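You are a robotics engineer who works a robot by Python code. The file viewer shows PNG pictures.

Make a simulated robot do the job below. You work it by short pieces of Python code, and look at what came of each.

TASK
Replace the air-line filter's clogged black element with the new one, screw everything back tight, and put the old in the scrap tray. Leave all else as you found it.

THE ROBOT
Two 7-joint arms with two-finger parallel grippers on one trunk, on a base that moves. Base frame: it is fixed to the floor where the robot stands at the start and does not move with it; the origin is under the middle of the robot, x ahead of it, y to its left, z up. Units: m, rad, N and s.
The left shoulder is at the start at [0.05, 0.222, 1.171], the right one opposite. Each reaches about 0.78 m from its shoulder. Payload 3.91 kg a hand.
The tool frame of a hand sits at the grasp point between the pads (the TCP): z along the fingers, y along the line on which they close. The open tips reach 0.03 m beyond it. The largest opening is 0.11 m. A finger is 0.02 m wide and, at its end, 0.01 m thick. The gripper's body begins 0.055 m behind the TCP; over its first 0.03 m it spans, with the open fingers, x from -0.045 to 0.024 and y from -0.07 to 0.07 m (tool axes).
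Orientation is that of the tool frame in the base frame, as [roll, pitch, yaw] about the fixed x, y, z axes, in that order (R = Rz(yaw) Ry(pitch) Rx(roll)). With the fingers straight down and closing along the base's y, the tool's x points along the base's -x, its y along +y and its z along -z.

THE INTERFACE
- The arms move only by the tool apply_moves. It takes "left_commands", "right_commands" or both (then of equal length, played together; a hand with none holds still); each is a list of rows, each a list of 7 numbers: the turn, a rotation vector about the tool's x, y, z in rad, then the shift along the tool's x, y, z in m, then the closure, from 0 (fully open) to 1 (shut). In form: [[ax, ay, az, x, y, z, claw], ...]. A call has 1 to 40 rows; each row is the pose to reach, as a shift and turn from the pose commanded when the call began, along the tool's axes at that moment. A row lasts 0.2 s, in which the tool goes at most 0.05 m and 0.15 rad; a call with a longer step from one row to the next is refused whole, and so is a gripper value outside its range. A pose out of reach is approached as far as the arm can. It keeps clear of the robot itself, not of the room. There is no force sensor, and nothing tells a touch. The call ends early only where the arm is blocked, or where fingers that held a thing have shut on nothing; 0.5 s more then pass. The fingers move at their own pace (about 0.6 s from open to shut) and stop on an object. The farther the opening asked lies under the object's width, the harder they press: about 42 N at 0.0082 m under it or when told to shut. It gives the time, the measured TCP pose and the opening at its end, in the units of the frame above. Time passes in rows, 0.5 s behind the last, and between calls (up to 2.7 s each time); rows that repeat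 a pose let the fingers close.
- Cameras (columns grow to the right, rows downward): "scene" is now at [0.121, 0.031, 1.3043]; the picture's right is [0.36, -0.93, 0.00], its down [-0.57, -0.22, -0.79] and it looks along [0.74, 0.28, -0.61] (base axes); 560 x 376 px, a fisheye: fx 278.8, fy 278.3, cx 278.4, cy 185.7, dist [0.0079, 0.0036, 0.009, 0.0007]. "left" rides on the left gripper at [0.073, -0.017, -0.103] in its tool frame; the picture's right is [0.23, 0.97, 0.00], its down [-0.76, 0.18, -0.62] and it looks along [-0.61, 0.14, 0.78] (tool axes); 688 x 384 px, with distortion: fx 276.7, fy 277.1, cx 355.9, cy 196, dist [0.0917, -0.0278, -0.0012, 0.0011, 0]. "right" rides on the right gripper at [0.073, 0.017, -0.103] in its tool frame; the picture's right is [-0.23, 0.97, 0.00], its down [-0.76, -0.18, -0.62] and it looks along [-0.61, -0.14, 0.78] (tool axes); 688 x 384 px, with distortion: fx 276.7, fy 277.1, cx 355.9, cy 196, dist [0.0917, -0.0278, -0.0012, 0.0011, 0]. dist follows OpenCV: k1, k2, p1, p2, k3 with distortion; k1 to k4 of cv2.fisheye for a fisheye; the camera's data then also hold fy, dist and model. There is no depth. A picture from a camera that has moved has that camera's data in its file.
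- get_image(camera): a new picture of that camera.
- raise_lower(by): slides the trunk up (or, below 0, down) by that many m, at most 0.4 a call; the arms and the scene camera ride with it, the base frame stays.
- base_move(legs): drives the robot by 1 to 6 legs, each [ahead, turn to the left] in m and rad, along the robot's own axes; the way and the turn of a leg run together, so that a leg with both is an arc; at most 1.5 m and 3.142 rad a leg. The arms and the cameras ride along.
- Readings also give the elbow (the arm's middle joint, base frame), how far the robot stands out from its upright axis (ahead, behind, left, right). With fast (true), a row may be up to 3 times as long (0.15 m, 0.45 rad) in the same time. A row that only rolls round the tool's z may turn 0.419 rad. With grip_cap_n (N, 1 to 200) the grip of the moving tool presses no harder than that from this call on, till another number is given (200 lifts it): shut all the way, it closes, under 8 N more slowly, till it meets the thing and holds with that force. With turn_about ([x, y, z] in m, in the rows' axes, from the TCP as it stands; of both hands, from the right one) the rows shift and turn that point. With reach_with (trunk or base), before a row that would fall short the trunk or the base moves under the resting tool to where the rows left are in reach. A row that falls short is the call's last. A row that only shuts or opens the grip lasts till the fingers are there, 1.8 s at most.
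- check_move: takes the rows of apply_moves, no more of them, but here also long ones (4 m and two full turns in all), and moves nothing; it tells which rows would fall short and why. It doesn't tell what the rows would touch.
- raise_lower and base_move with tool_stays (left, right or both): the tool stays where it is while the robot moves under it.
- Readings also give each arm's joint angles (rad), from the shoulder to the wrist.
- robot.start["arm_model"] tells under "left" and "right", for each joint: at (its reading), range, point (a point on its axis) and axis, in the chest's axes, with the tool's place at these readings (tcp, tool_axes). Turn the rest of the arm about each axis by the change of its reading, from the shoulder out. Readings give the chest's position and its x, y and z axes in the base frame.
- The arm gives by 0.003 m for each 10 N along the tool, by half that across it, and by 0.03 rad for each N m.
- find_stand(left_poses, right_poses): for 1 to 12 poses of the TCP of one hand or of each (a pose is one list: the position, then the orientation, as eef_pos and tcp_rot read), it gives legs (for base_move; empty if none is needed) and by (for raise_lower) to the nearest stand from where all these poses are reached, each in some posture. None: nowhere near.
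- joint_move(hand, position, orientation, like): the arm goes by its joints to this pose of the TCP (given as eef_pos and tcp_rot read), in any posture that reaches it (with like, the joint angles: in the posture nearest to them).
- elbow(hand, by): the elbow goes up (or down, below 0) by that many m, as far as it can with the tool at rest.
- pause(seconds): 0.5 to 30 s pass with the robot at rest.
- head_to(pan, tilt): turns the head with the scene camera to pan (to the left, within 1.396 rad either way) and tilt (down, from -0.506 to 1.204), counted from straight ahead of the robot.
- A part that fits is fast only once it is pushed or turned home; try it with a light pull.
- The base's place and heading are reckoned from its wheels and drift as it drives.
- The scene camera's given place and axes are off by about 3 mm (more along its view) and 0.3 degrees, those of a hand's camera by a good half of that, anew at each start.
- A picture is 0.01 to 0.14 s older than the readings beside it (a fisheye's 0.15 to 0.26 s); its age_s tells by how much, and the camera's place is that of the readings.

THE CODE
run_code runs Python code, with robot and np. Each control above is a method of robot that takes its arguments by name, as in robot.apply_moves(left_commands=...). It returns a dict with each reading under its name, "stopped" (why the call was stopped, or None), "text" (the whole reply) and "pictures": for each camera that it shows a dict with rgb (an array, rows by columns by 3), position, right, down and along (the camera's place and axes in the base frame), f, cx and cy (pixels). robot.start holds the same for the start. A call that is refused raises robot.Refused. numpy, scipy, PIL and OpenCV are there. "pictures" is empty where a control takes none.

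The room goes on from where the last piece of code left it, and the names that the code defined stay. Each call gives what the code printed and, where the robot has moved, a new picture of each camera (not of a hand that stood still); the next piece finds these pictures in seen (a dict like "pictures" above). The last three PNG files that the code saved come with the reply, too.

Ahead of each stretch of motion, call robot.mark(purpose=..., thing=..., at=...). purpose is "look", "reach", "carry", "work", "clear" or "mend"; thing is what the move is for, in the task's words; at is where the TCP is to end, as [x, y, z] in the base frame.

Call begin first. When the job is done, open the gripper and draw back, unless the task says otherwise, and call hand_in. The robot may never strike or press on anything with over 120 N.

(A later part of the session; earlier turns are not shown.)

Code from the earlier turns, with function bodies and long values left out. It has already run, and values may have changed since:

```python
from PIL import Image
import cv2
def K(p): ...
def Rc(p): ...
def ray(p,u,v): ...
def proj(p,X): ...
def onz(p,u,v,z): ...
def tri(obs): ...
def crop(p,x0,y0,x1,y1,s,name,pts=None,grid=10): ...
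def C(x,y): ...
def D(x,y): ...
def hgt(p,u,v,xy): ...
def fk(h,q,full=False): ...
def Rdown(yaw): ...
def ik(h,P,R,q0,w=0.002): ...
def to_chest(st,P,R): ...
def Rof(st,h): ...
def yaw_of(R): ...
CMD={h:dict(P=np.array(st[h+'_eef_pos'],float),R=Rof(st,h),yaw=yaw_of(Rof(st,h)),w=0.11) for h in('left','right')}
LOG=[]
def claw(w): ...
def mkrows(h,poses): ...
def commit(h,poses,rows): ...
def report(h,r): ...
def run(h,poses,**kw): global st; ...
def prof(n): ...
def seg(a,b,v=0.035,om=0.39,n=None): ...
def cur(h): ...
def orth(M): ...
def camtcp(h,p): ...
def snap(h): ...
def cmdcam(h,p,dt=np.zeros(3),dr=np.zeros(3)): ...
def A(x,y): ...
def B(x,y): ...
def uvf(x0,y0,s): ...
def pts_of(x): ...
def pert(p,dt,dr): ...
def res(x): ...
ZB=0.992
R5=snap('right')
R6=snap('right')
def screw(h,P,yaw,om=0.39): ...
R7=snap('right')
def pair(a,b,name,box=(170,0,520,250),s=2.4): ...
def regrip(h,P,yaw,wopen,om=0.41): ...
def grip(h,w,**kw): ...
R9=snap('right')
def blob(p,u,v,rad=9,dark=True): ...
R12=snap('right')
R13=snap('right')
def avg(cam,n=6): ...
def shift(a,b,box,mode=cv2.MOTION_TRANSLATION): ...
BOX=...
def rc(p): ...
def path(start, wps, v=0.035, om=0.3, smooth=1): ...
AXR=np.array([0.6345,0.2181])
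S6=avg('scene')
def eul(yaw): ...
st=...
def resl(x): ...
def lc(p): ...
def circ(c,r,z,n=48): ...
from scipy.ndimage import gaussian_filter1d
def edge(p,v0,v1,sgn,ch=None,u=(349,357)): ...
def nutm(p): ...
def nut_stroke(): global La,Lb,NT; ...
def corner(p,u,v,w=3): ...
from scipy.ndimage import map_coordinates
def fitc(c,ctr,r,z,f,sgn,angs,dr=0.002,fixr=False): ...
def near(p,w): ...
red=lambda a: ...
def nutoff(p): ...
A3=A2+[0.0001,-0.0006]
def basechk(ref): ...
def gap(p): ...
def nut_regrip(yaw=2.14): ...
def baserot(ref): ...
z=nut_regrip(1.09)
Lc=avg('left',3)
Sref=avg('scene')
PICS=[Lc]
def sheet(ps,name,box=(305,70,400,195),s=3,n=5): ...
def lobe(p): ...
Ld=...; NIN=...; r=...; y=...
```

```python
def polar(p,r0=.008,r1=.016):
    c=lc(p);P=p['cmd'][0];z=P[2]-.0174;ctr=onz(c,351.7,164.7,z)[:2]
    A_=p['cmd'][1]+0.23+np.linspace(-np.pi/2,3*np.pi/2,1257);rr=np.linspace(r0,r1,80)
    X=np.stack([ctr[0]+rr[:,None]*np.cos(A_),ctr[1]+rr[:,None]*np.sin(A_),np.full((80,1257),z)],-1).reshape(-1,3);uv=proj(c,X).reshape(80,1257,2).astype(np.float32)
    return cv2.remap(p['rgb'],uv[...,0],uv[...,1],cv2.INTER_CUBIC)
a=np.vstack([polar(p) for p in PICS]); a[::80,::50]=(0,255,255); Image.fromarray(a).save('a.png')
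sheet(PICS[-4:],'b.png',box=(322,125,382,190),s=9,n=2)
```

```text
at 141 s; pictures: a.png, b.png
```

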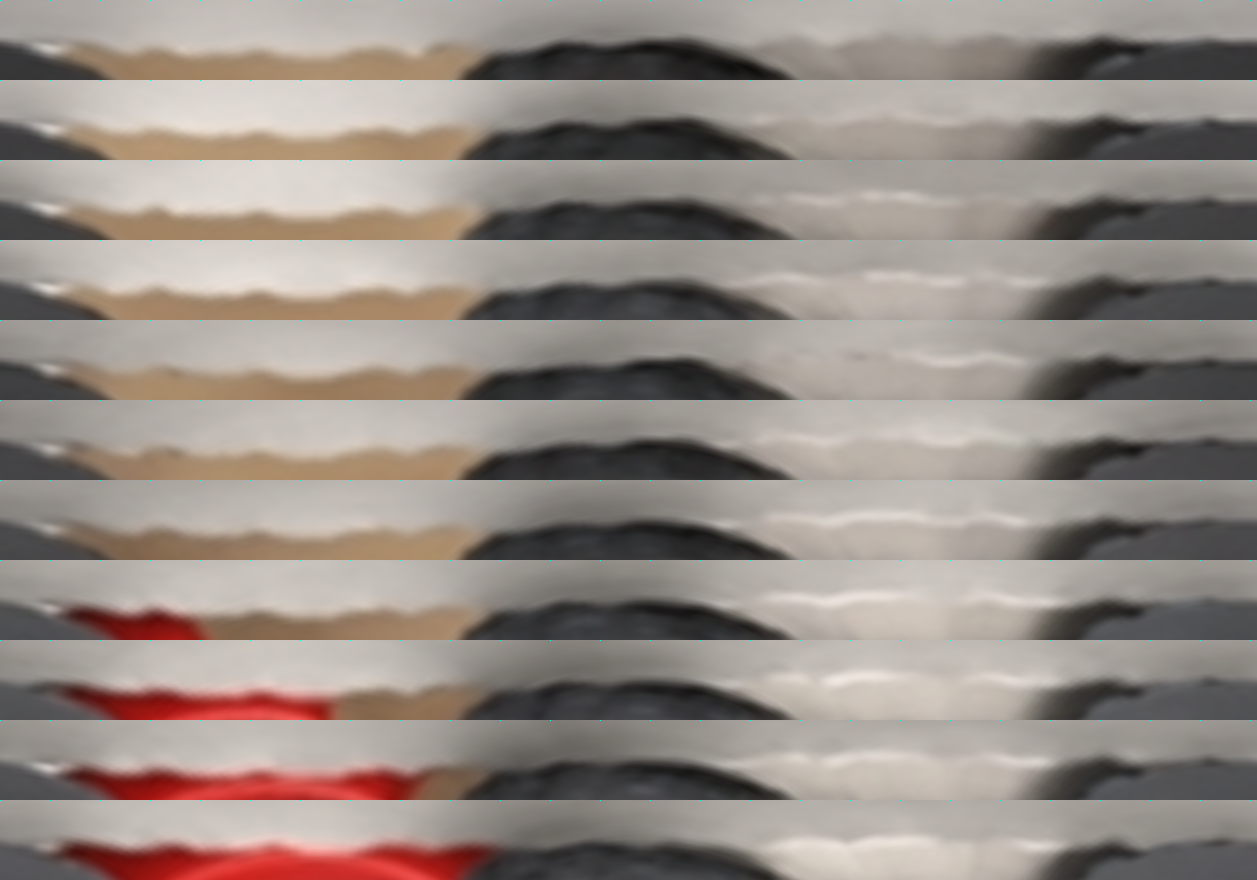

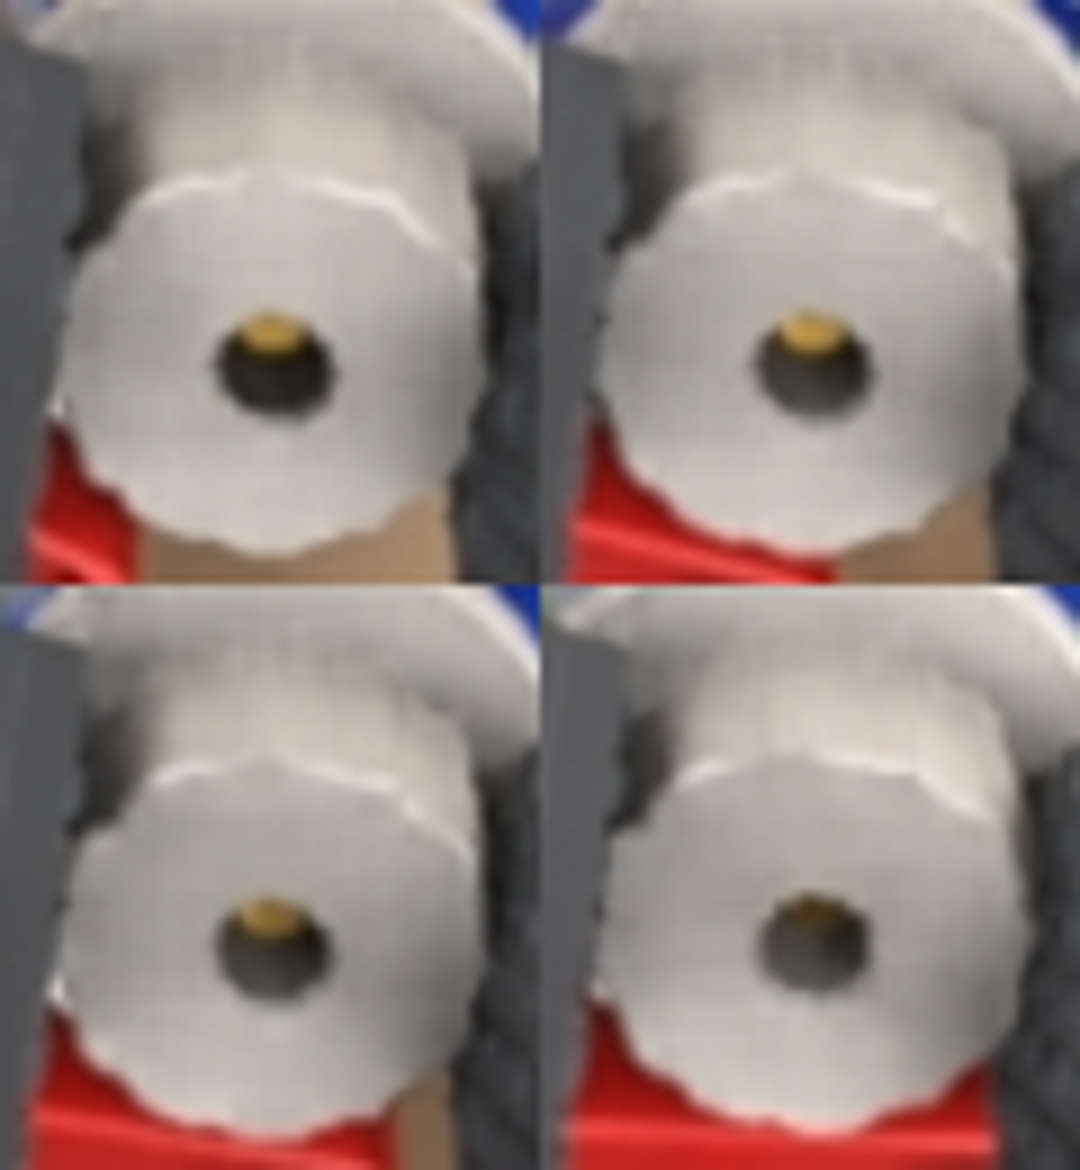

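```python
y=CMD['left']['yaw']
r=run('left',[(np.array([*A3,z-0.004]),y-0.1,0),(np.array([*A3,z-0.004]),y-0.2,0)]); NIN+=0.2
Ld=avg('left',3); PICS.append(Ld); print('  in',round(NIN,2),lobe(Ld),gap(Ld),baserot(Sref))
a=np.vstack([polar(p) for p in PICS[-7:]]); a[::80,::50]=(0,255,255); Image.fromarray(a).save('a.png')
sheet(PICS[-4:],'b.png',box=(322,125,382,190),s=9,n=2)
```

```text
left t 142.1 stopped None pos [0.6334, 0.2179, 1.0119] err mm [-0.4 -0.6  3.1] rot err [-0.004 -0.002  0.015] w 0.0242 yaw -1.7 q [1.62, 0.248, -1.539, 1.302, 1.607, -1.621, -0.951] trunk [-0.413, 0.07]
  in 19.55 (np.float64(-0.139), np.float64(0.23)) 34.88 0.05
at 142 s; pictures: scene, left, a.png, b.png
```

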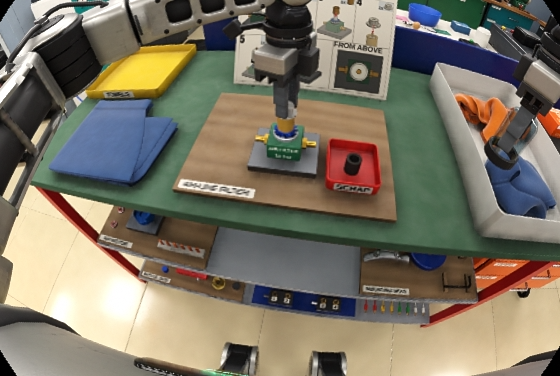

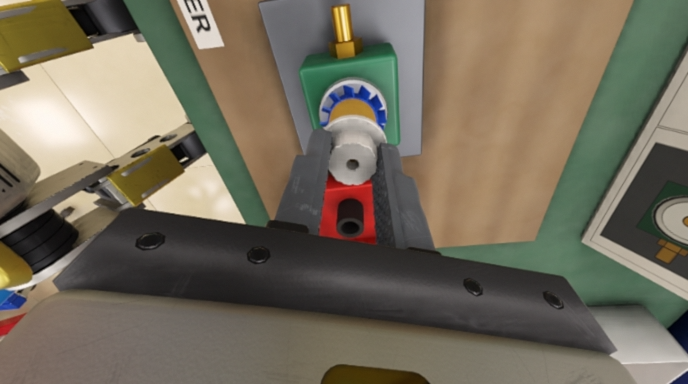

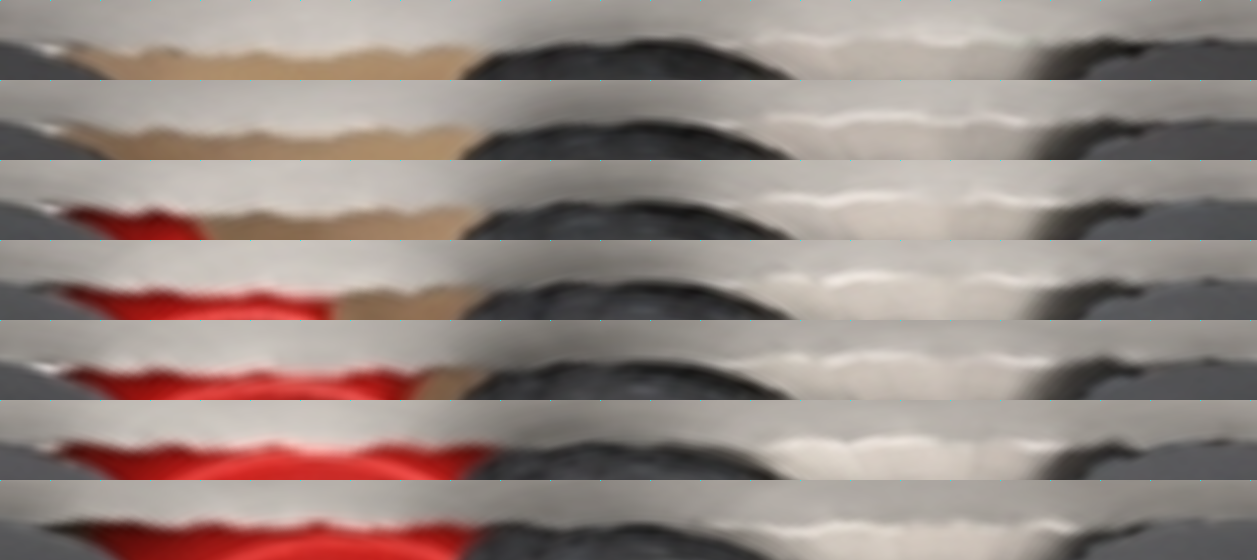

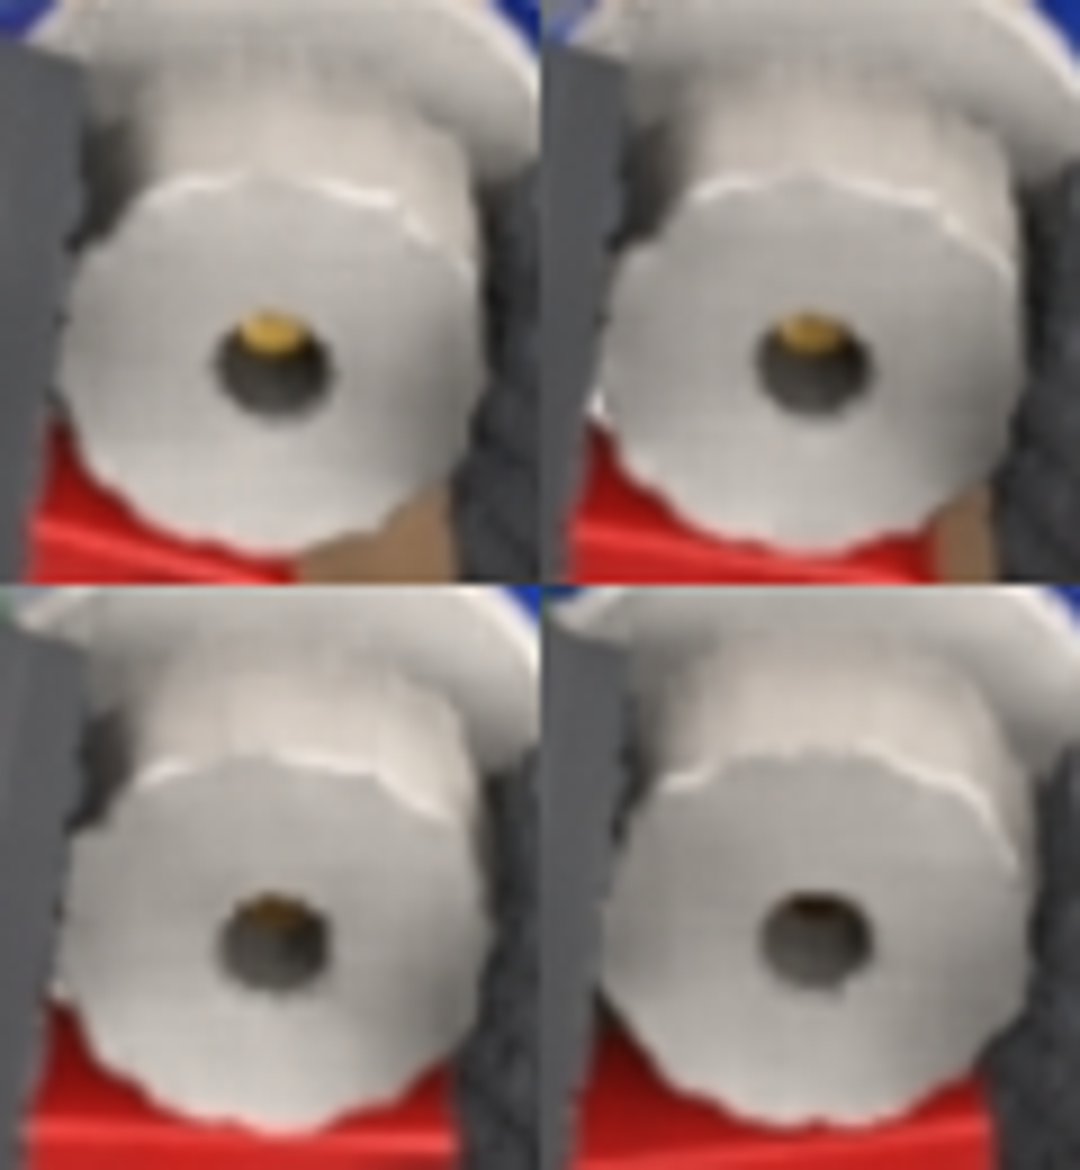

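```python
y=CMD['left']['yaw']+0.012
r=run('left',[(np.array([*A3,1.012]),y,0),(np.array([*A3,1.0148]),y,0)]); p=snap('left')
Ld=avg('left',3); g=gap(Ld); print(g)
if g<35.6:
    robot.mark(purpose='clear',thing='element nut',at=[0.50,0.47,1.07])
    run('left',[(np.array([*A3,1.0135]),y,0.05)])
    L30=avg('left')
    ps=path(cur('left'),[([*A3,1.06],y,.06,0.02),([0.50,0.47,1.07],-0.4,.11)],om=0.2)
    t=robot.check_move(left_commands=mkrows('left',ps))['text']; print(t)
    if 'every row' in t: r=run('left',ps,fast=True)
S10=avg('scene'); pair(S6,S10,'a.png',box=(235,90,335,180),s=7)
RP=[]; 
pr=robot.get_image(camera='right')['pictures']['right']; T,Rt=camtcp('right',pr); print(T,yaw_of(Rt),Rt[:,2],st['right_eef_pos'],st['right_tcp_rot'])
```

```text
left t 142.7 stopped None pos [0.6334, 0.2179, 1.0119] err mm [-0.4 -0.6 -2.9] rot err [-0.002 -0.001 -0.001] w 0.0241 yaw -1.688 q [1.62, 0.248, -1.538, 1.306, 1.607, -1.625, -0.951] trunk [-0.413, 0.07]
 cam-tcp [0.6341 0.2163 1.0119] minus cmd mm [ 0.3 -2.2 -2.9] z axis [-0.0023 -0.001  -1.    ]
34.89
left t 143.5 stopped None pos [0.6345, 0.2184, 1.0142] err mm [ 0.7 -0.1  0.7] rot err [-0.002 -0.001 -0.001] w 0.05 yaw -1.688 q [1.623, 0.246, -1.534, 1.299, 1.609, -1.628, -0.955] trunk [-0.413, 0.07]
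every row is in reach
left t 146.5 stopped None pos [0.4988, 0.469, 1.0704] err mm [-1.2 -1.   0.4] rot err [-0.003 -0.004 -0.005] w 0.1099 yaw -0.4 q [1.751, 1.042, -1.517, 1.67, 1.684, -1.766, -0.082] trunk [-0.413, 0.07]
[ 0.6403 -0.1382  1.0936] 0.9671660401679567 [-0.0061  0.0016 -1.    ] [0.6398, -0.14, 1.0931] [3.138, 0.0, -2.173]
at 146 s; pictures: scene, left, a.png
```

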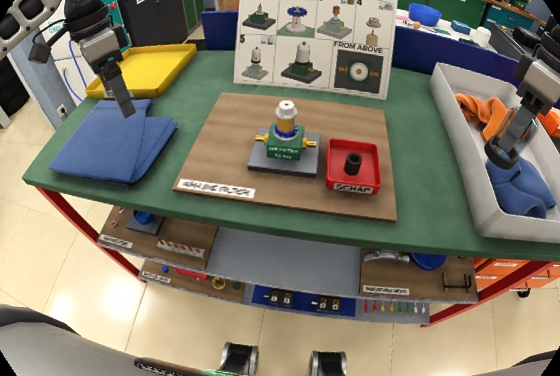

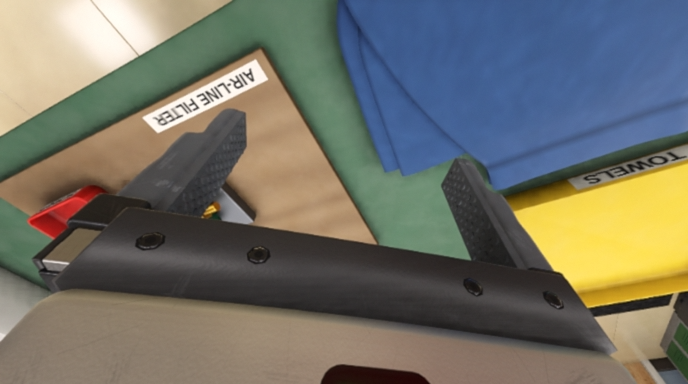

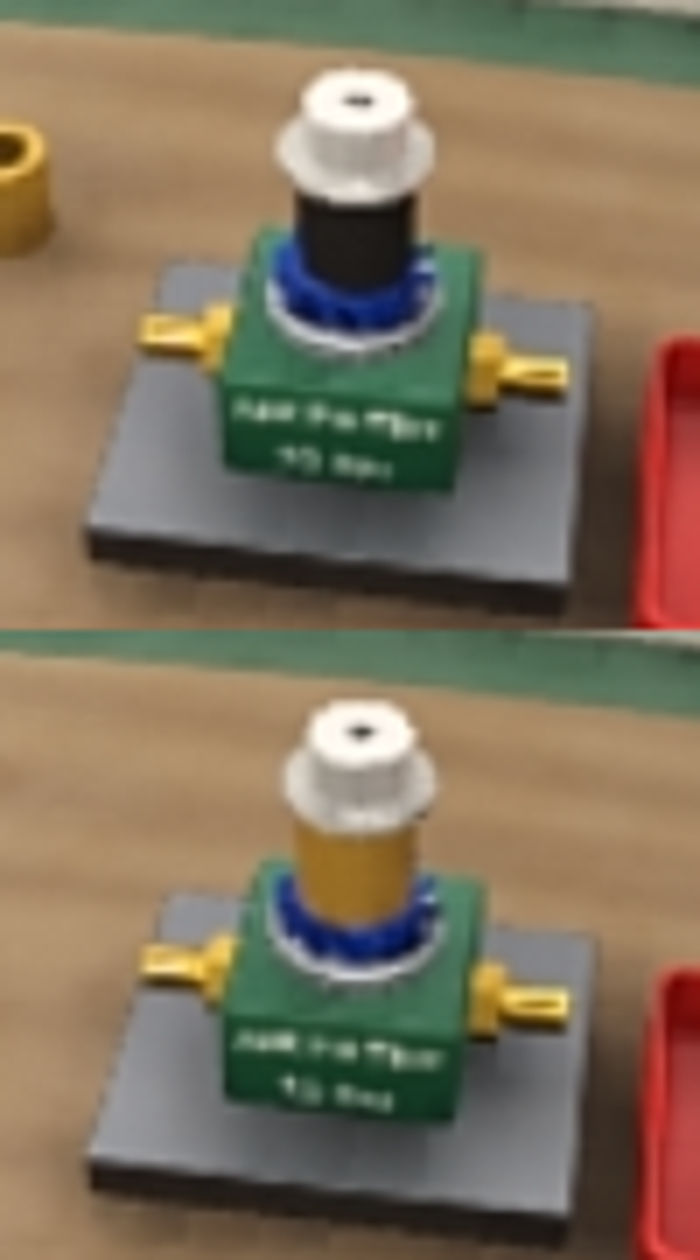

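```python
t=robot.check_move(right_commands=[[0,0,0,0,0,0,1.0]])['text']; print(t)
if 'every row' in t:
    CMD['right']=dict(P=np.array([0.6395,-0.1402,1.0938]),R=Rdown(0.972),yaw=0.972,w=0.0,flat=True)
robot.mark(purpose='carry',thing='filter bowl',at=[*AXR,0.998])
ps=path(cur('right'),[([*AXR,1.088],0.97,0)])
t=robot.check_move(right_commands=mkrows('right',ps))['text']; print(t)
if 'every row' in t:
    r=run('right',ps,grip_cap_n=200); snap('right'); R20=avg('right')
    crop(R20,280,30,440,190,7,'a.png'); crop(avg('scene'),240,40,330,185,8,'b.png')
```

```text
every row is in reach
every row is in reach
right t 149.3 stopped None pos [0.6364, 0.2172, 1.0889] err mm [ 1.9 -0.9  0.9] rot err [ 0.002  0.003 -0.   ] w 0.0523 yaw 0.97 q [1.74, -0.007, -1.45, 1.014, -1.485, 1.758, -2.749] trunk [-0.413, 0.07]
 cam-tcp [0.6374 0.2186 1.0886] minus cmd mm [2.9 0.5 0.6] z axis [-0.0035  0.0024 -1.    ]
at 149 s; pictures: scene, right, a.png, b.png
```

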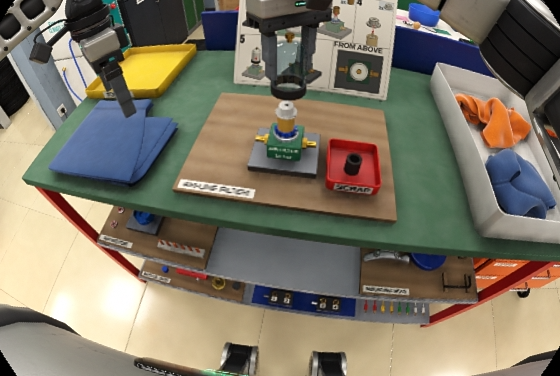

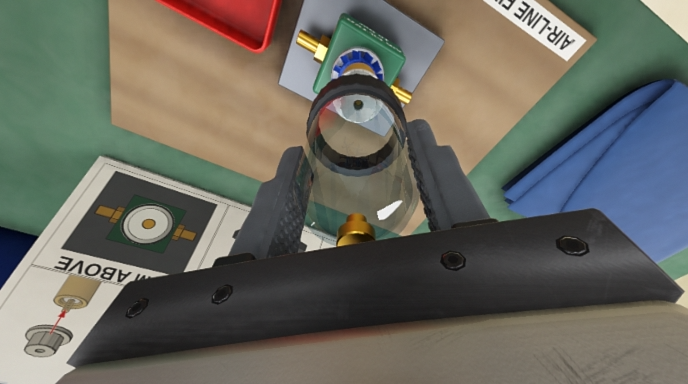

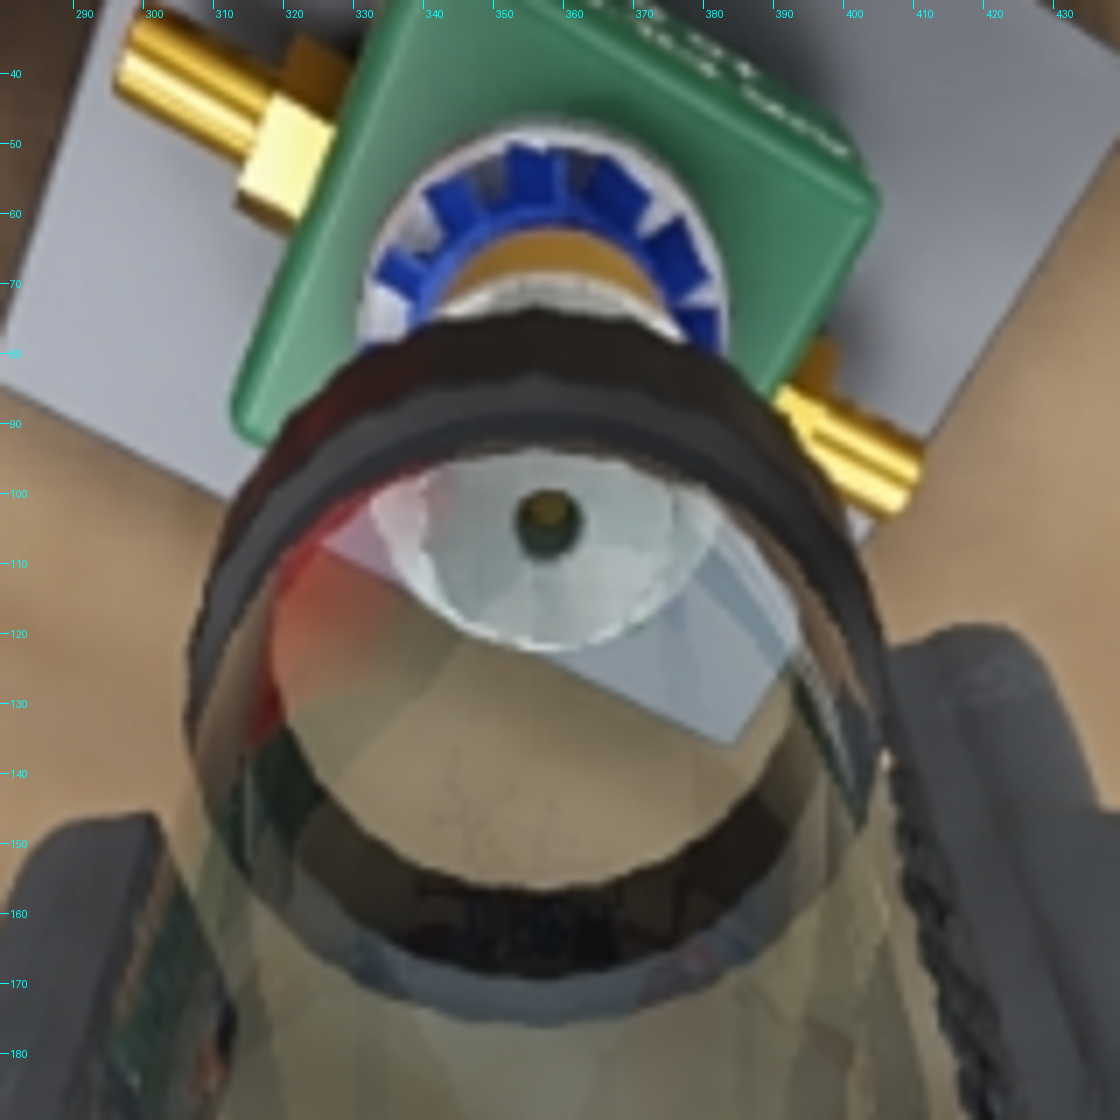

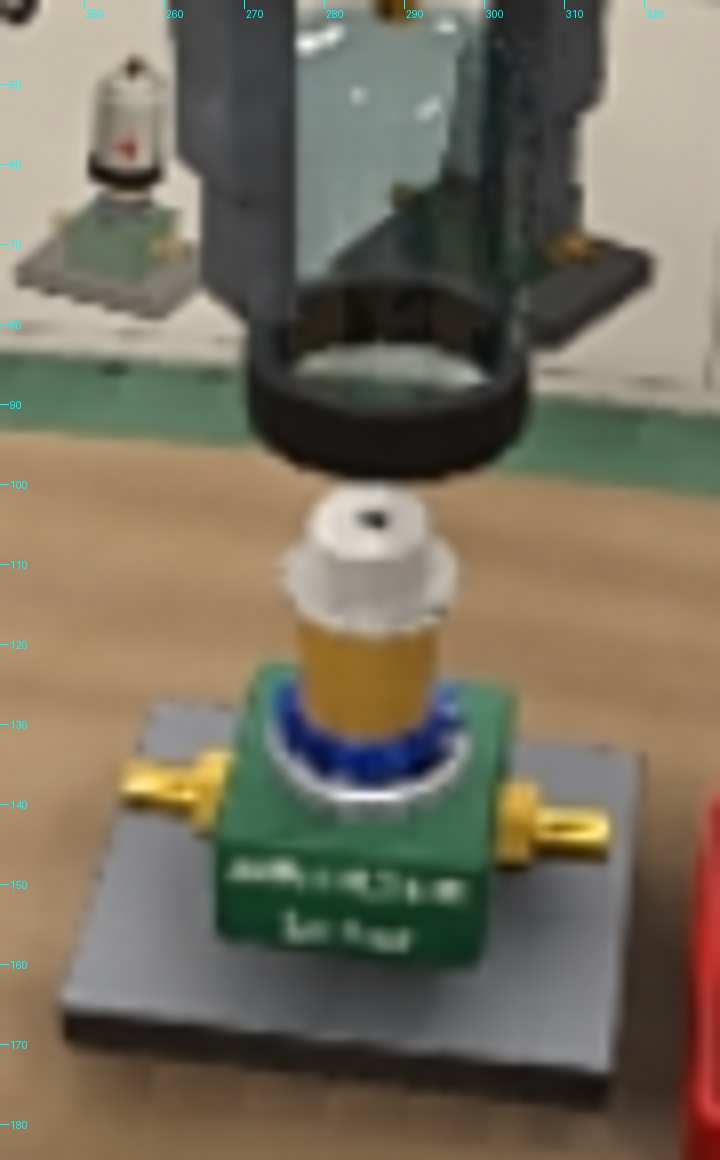

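```python
ref=Rdown(-4.58).T@(onz(rc(R13),*blob(R13,356,181),.9955)-R13['cmd'][0]); ref[2]=0; print(ref)
def bowloff(p,uv=None):
    P,yaw,_=p['cmd']
    if uv is None: uv=blob(p,*proj(rc(p),[P[0],P[1],.9955])[0])
    d=(onz(rc(p),*uv,.9955)-P-Rdown(yaw)@ref)[:2]; print('  hole',uv,'offset mm',(d*1000).round(2)); return d
d=bowloff(R20,uvf(280,30,7)(549,525))
B2=AXR+d
r=run('right',path(cur('right'),[([*B2,1.075],0.97,0,0.012),([*B2,1.017],0.97,0,0.018)])); snap('right')
R21=avg('right'); d=bowloff(R21)
pair(R12,R21,'a.png',box=(270,20,450,250),s=2.8); crop(avg('scene'),240,60,330,185,8,'b.png')
```

```text
[-0.0008 -0.0001  0.    ]
  hole (357.92857142857144, 104.5) offset mm [-2.23 -0.33]
right t 150.9 stopped None pos [0.6323, 0.2189, 1.0178] err mm [0.  1.1 0.8] rot err [ 0.003  0.005 -0.   ] w 0.0523 yaw 0.97 q [1.62, 0.021, -1.513, 1.096, -1.55, 1.642, -2.71] trunk [-0.413, 0.07]
 cam-tcp [0.6338 0.2195 1.0179] minus cmd mm [1.5 1.8 0.9] z axis [-0.0054  0.0008 -1.    ]
  hole [355.5128 159.7549] offset mm [0.43 0.03]
at 151 s; pictures: scene, right, a.png, b.png
```

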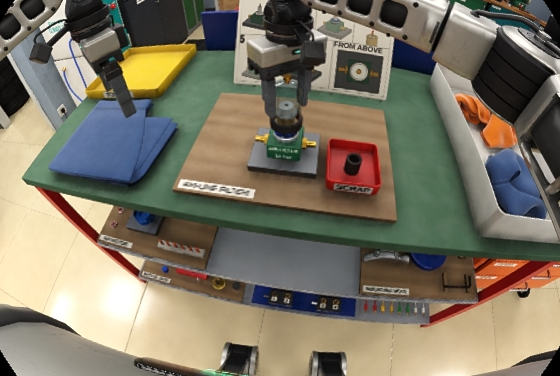

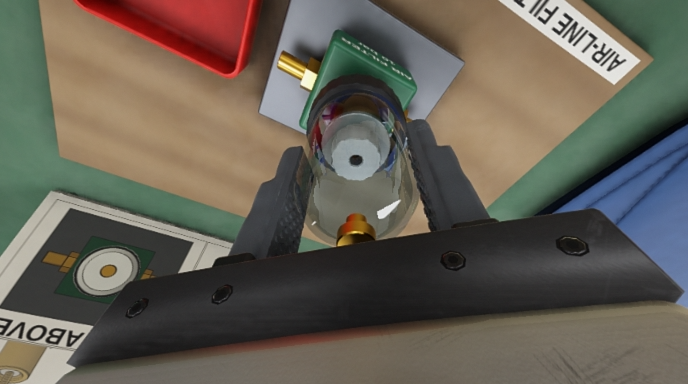

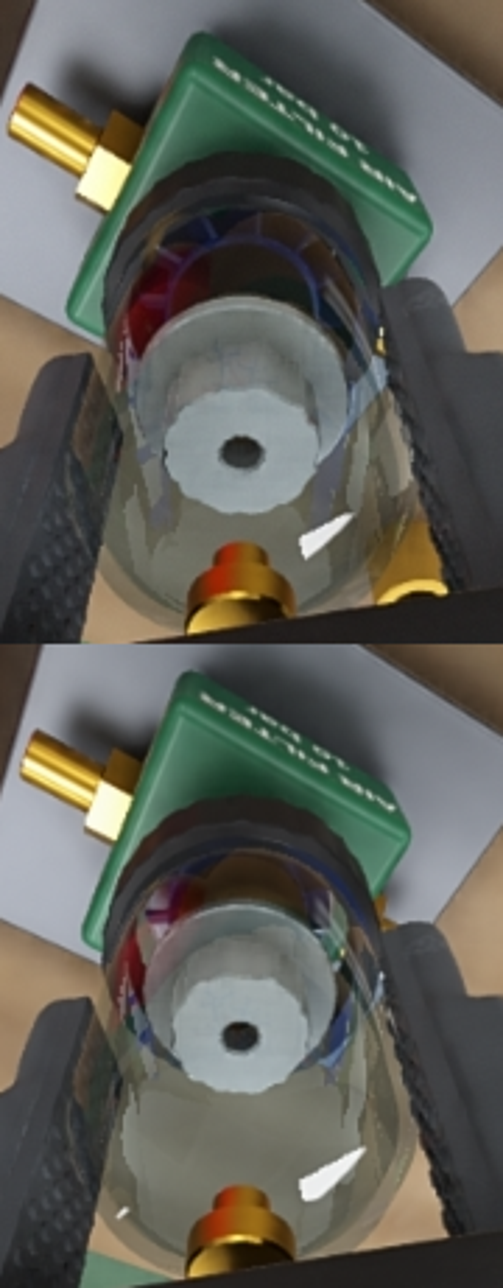

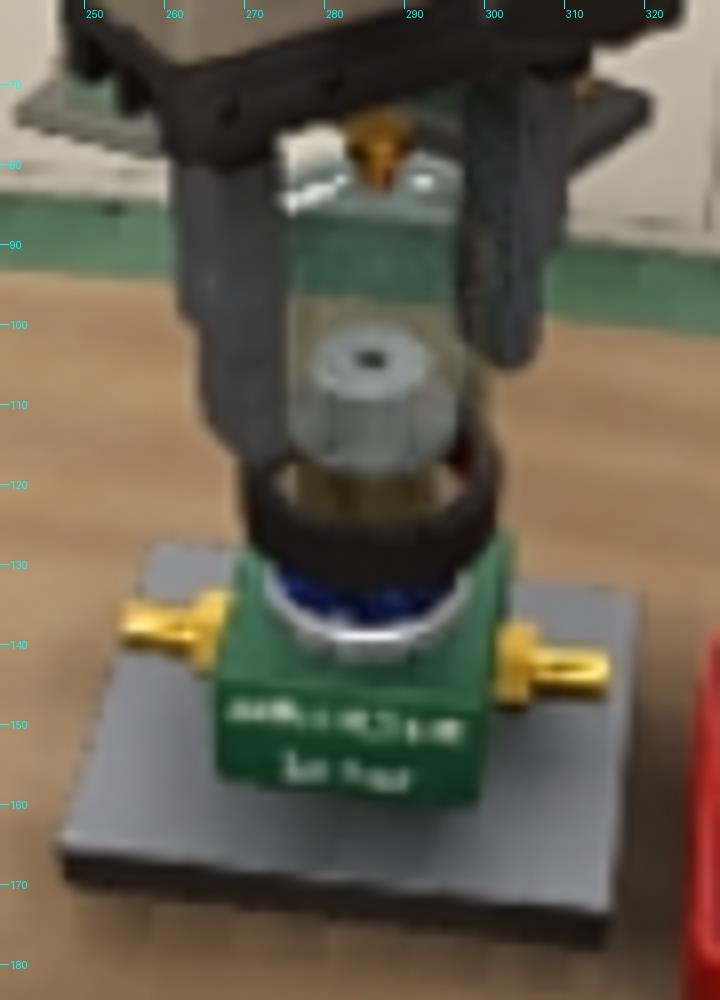

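```python
B3=B2+[0.0005,0.0002]
robot.mark(purpose='work',thing='filter bowl',at=[*B3,ZB])
r=run('right',[(np.array([*B3,z]),0.97,0) for z in (1.013,1.008,1.003,0.999,0.9952)]); snap('right')
R22=avg('right'); h0=blob(R22,356,180); print(h0); Sref=avg('scene'); BIN=0
if abs(h0[1]-180.3)<1.5:
    r=screw('right',[*B3,0.9932],-4.6,om=0.415); snap('right'); BIN=5.57
    R23=avg('right'); print(blob(R23,356,182)-h0,baserot(Sref))
    pair(R22,R23,'a.png',box=(270,20,450,250),s=2.8)
crop(avg('scene'),240,60,330,185,8,'b.png')
```

```text
right t 152.1 stopped None pos [0.6339, 0.2185, 0.9975] err mm [1.1 0.5 2.3] rot err [ 0.002  0.004 -0.003] w 0.0524 yaw 0.97 q [1.588, 0.026, -1.532, 1.103, -1.569, 1.611, -2.709] trunk [-0.413, 0.07]
 cam-tcp [0.6348 0.2201 0.9981] minus cmd mm [2.  2.2 2.9] z axis [-0.005  -0.0002 -1.    ]
[356.1202 180.2055]
right t 155.6 stopped None pos [0.6342, 0.2181, 0.9971] err mm [1.4 0.1 3.9] rot err [-0.002  0.003  0.   ] w 0.0521 yaw -4.6 q [1.628, 0.021, -1.607, 1.096, -1.499, 1.567, 2.852] trunk [-0.413, 0.07]
 cam-tcp [0.6347 0.2184 0.9959] minus cmd mm [1.9 0.4 2.7] z axis [-0.0022 -0.0025 -1.    ]
[-0.0464  2.1479] -0.14
at 156 s; pictures: scene, right, a.png, b.png
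```

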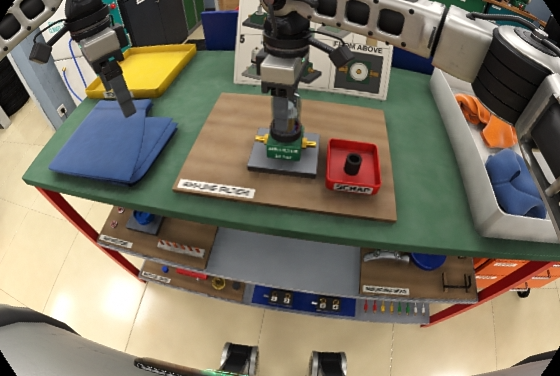

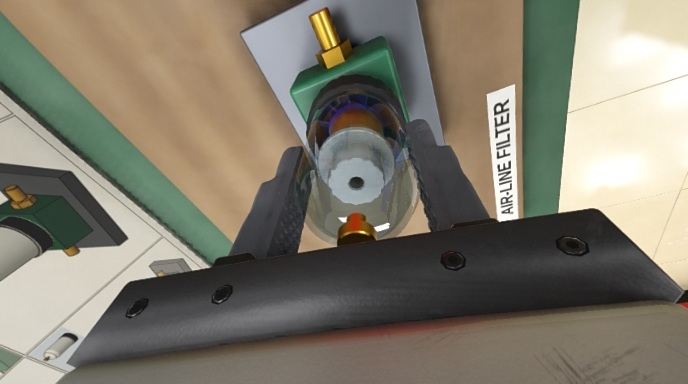

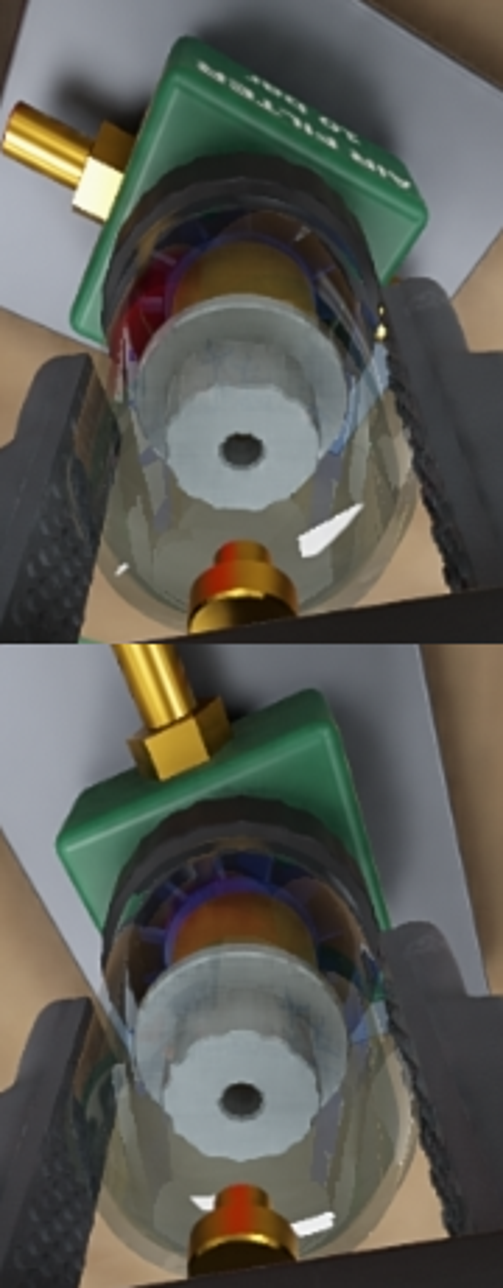

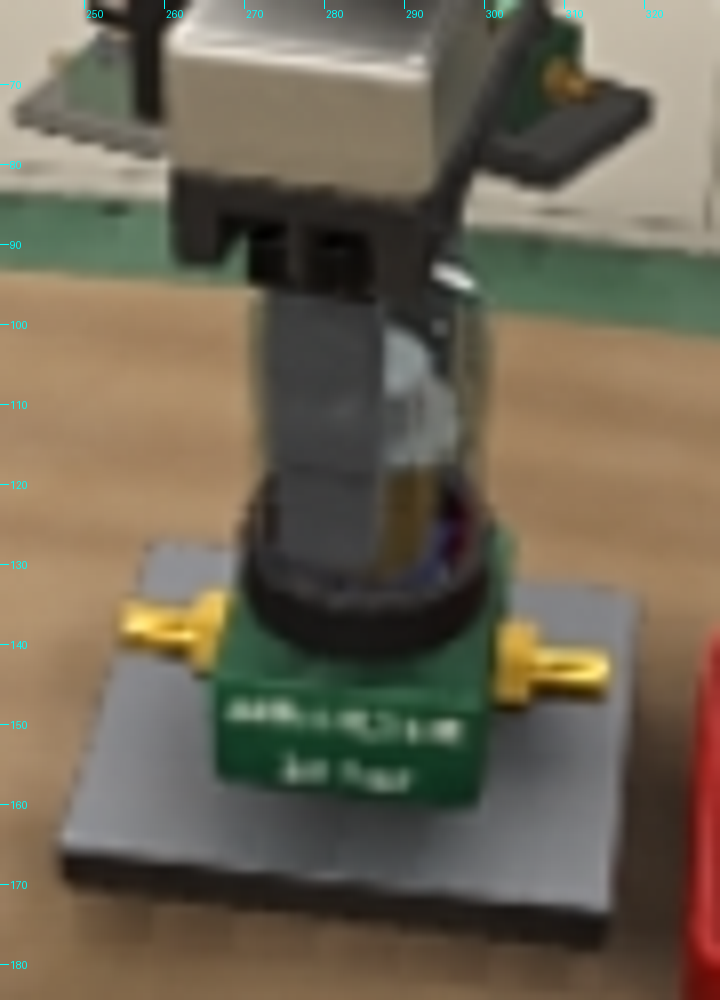

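```python
def bgap(p):
    hv=blob(p,356,185)[1]; a=p['rgb'][:,352:360].astype(float).mean(1); g=-gaussian_filter1d(a[:,2],0.8,order=1); i=209+np.argmax(g[209:218])
    return round(i+0.5*(g[i-1]-g[i+1])/(g[i-1]-2*g[i]+g[i+1])-hv,2)
print([bgap(p) for p in (R5,R6,R7,R9,R12,R22,R23)])
def bowl_regrip(yaw=1.0):
    z=ZB+max(0,0.006-BIN/(2*np.pi)*0.002)
    robot.mark(purpose='work',thing='filter bowl',at=[*B3,ZB])
    run('right',[(np.array([*B3,z]),CMD['right']['yaw'],0.068)])
    b=(np.array([*B3,z]),yaw,0.068)
    run('right',seg(cur('right'),b,om=0.415)+[(b[0],b[1],0.0)]); return z
for k in range(2):
    z=bowl_regrip(); Rc_=avg('right',3); print(bgap(Rc_))
    r=screw('right',[*B3,z-0.0035],-4.6,om=0.415); snap('right'); BIN+=5.6
    Rd=avg('right',3); print(BIN,bgap(Rd),baserot(Sref))
    if r['stopped'] or 'out of reach' in r['text']: print(r['text']); break
pair(R5,Rd,'a.png',box=(270,20,450,250),s=2.8)
```

```text
[np.float64(22.34), np.float64(21.94), np.float64(27.37), np.float64(29.61), np.float64(32.09), np.float64(32.6), np.float64(30.45)]
right t 156.3 stopped None pos [0.6332, 0.2172, 0.9972] err mm [ 0.4 -0.8  1. ] rot err [-0.002  0.003 -0.002] w 0.0685 yaw -4.6 q [1.63, 0.026, -1.607, 1.105, -1.499, 1.567, 2.859] trunk [-0.413, 0.07]
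right t 160.5 stopped None pos [0.6334, 0.217, 0.9959] err mm [ 0.6 -1.  -0.3] rot err [0.003 0.001 0.004] w 0.0522 yaw 1.0 q [1.599, 0.028, -1.555, 1.108, -1.552, 1.597, -2.744] trunk [-0.413, 0.07]
30.5
right t 163.9 stopped None pos [0.6335, 0.2173, 0.9945] err mm [ 0.7 -0.7  1.8] rot err [-0.     0.002 -0.002] w 0.0522 yaw -4.6 q [1.618, 0.024, -1.597, 1.101, -1.515, 1.571, 2.859] trunk [-0.413, 0.07]
 cam-tcp [0.6342 0.2182 0.9963] minus cmd mm [1.5 0.2 3.6] z axis [-0.0019 -0.0005 -1.    ]
11.17 28.27 -0.13
right t 164.4 stopped None pos [0.6343, 0.2198, 0.9951] err mm [1.5 1.8 0.7] rot err [ 0.     0.005 -0.008] w 0.0681 yaw -4.6 q [1.62, 0.023, -1.597, 1.101, -1.513, 1.571, 2.862] trunk [-0.413, 0.07]
right t 168.7 stopped None pos [0.6319, 0.2174, 0.995] err mm [-0.9 -0.6  0.6] rot err [0.004 0.002 0.006] w 0.0517 yaw 1.0 q [1.593, 0.03, -1.555, 1.112, -1.555, 1.593, -2.744] trunk [-0.413, 0.07]
28.37
right t 172.1 stopped None pos [0.6341, 0.2171, 0.9933] err mm [ 1.3 -0.9  2.4] rot err [0.002 0.004 0.   ] w 0.0517 yaw -4.6 q [1.611, 0.028, -1.592, 1.105, -1.522, 1.573, 2.857] trunk [-0.413, 0.07]
 cam-tcp [0.6348 0.2177 0.9926] minus cmd mm [ 2.1 -0.3  1.7] z axis [-0.0041  0.0008 -1.    ]
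16.77 25.7 -0.07
at 172 s; pictures: scene, right, a.png
```

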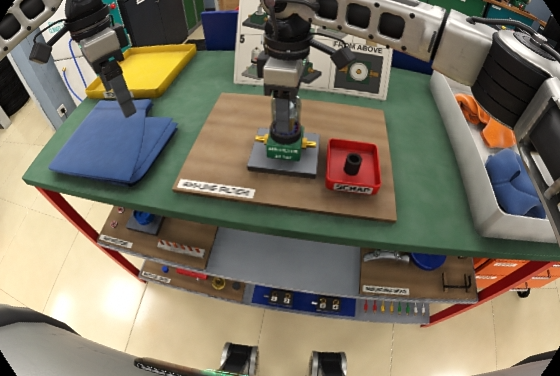

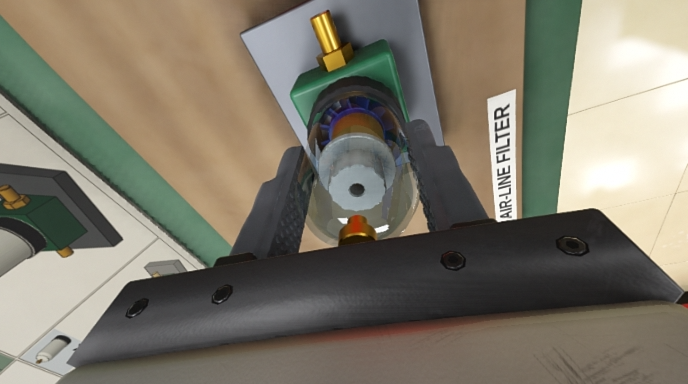

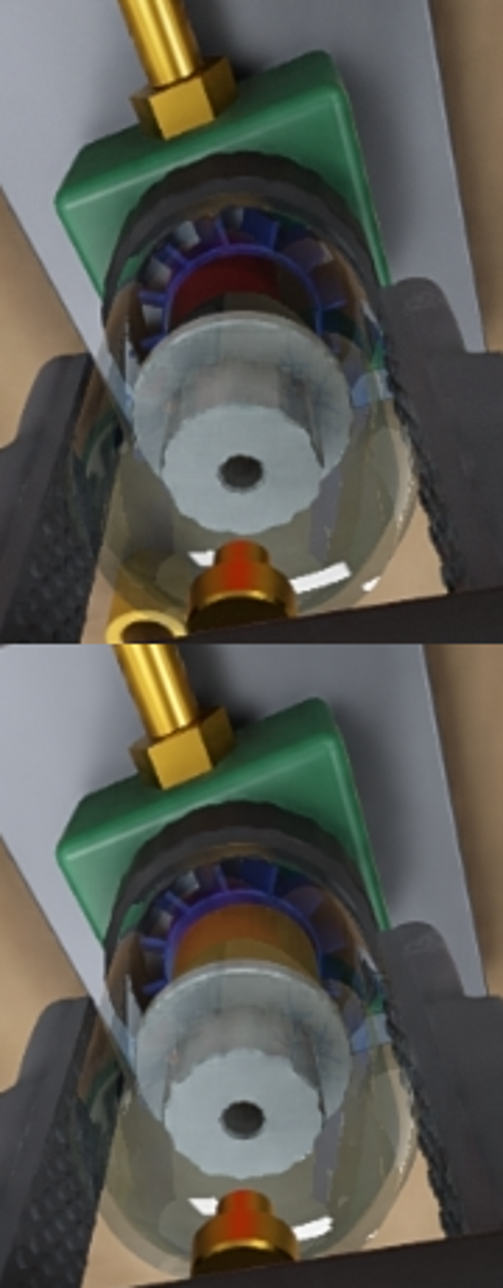

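```python
z=bowl_regrip(-0.7); Rc_=avg('right',3); print(bgap(Rc_)); RP=[Rc_]
zp=z-0.0058
r=screw('right',[*B3,zp],-2.6,om=0.39); BIN+=1.9
Rd=avg('right',3); RP.append(Rd); br=baserot(Sref); print(BIN,bgap(Rd),br)
if abs(br)<0.6:
  for k in range(5):
    y=CMD['right']['yaw']
    r=run('right',[(np.array([*B3,zp]),y-0.09,0),(np.array([*B3,zp]),y-0.18,0)]); BIN+=0.18
    Rd=avg('right',3); RP.append(Rd); br=baserot(Sref); ye=LOG[-1][4][2]
    print('   in',round(BIN,2),'gap',bgap(Rd),'base',br,'yaw err',round(ye,3))
    if abs(br)>0.6 or ye>0.018 or r['stopped']: break
def ribs(ps,name):
    a=np.vstack([p['rgb'][68:92,315:400] for p in ps]).astype(float); a=(255*(a/255)**0.6).astype(np.uint8)
    Image.fromarray(a).resize((a.shape[1]*9,a.shape[0]*9),Image.BICUBIC).save(name)
ribs(RP,'a.png'); crop(avg('scene'),240,60,330,185,8,'b.png')
```

```text
right t 172.7 stopped None pos [0.6312, 0.219, 0.9945] err mm [-1.6  1.   1.8] rot err [ 0.001  0.004 -0.004] w 0.0679 yaw -4.6 q [1.613, 0.028, -1.59, 1.11, -1.52, 1.573, 2.864] trunk [-0.413, 0.07]
right t 176.2 stopped None pos [0.6341, 0.2175, 0.9942] err mm [ 1.3 -0.5  1.5] rot err [-0.003 -0.001 -0.002] w 0.0515 yaw -0.7 q [1.597, 0.023, -1.564, 1.101, -1.552, 1.59, -1.042] trunk [-0.413, 0.07]
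24.1
right t 177.9 stopped None pos [0.6347, 0.2186, 0.9937] err mm [1.9 0.6 6.8] rot err [0.002 0.001 0.002] w 0.0515 yaw -2.6 q [1.6, 0.023, -1.573, 1.098, -1.543, 1.583, 0.852] trunk [-0.413, 0.07]
18.669999999999998 22.01 -0.11
right t 178.7 stopped None pos [0.6347, 0.2185, 0.9937] err mm [1.9 0.5 6.8] rot err [ 0.001 -0.001  0.005] w 0.0515 yaw -2.78 q [1.6, 0.023, -1.574, 1.1, -1.543, 1.581, 1.031] trunk [-0.413, 0.07]
   in 18.85 gap 21.76 base -0.08 yaw err 0.005
right t 179.4 stopped None pos [0.6325, 0.2178, 0.9937] err mm [-0.3 -0.2  6.8] rot err [-0.001 -0.006  0.051] w 0.0517 yaw -2.96 q [1.602, 0.026, -1.578, 1.114, -1.546, 1.58, 1.176] trunk [-0.413, 0.07]
   in 19.03 gap 22.04 base 2.78 yaw err 0.051
at 179 s; pictures: scene, right, a.png, b.png
```

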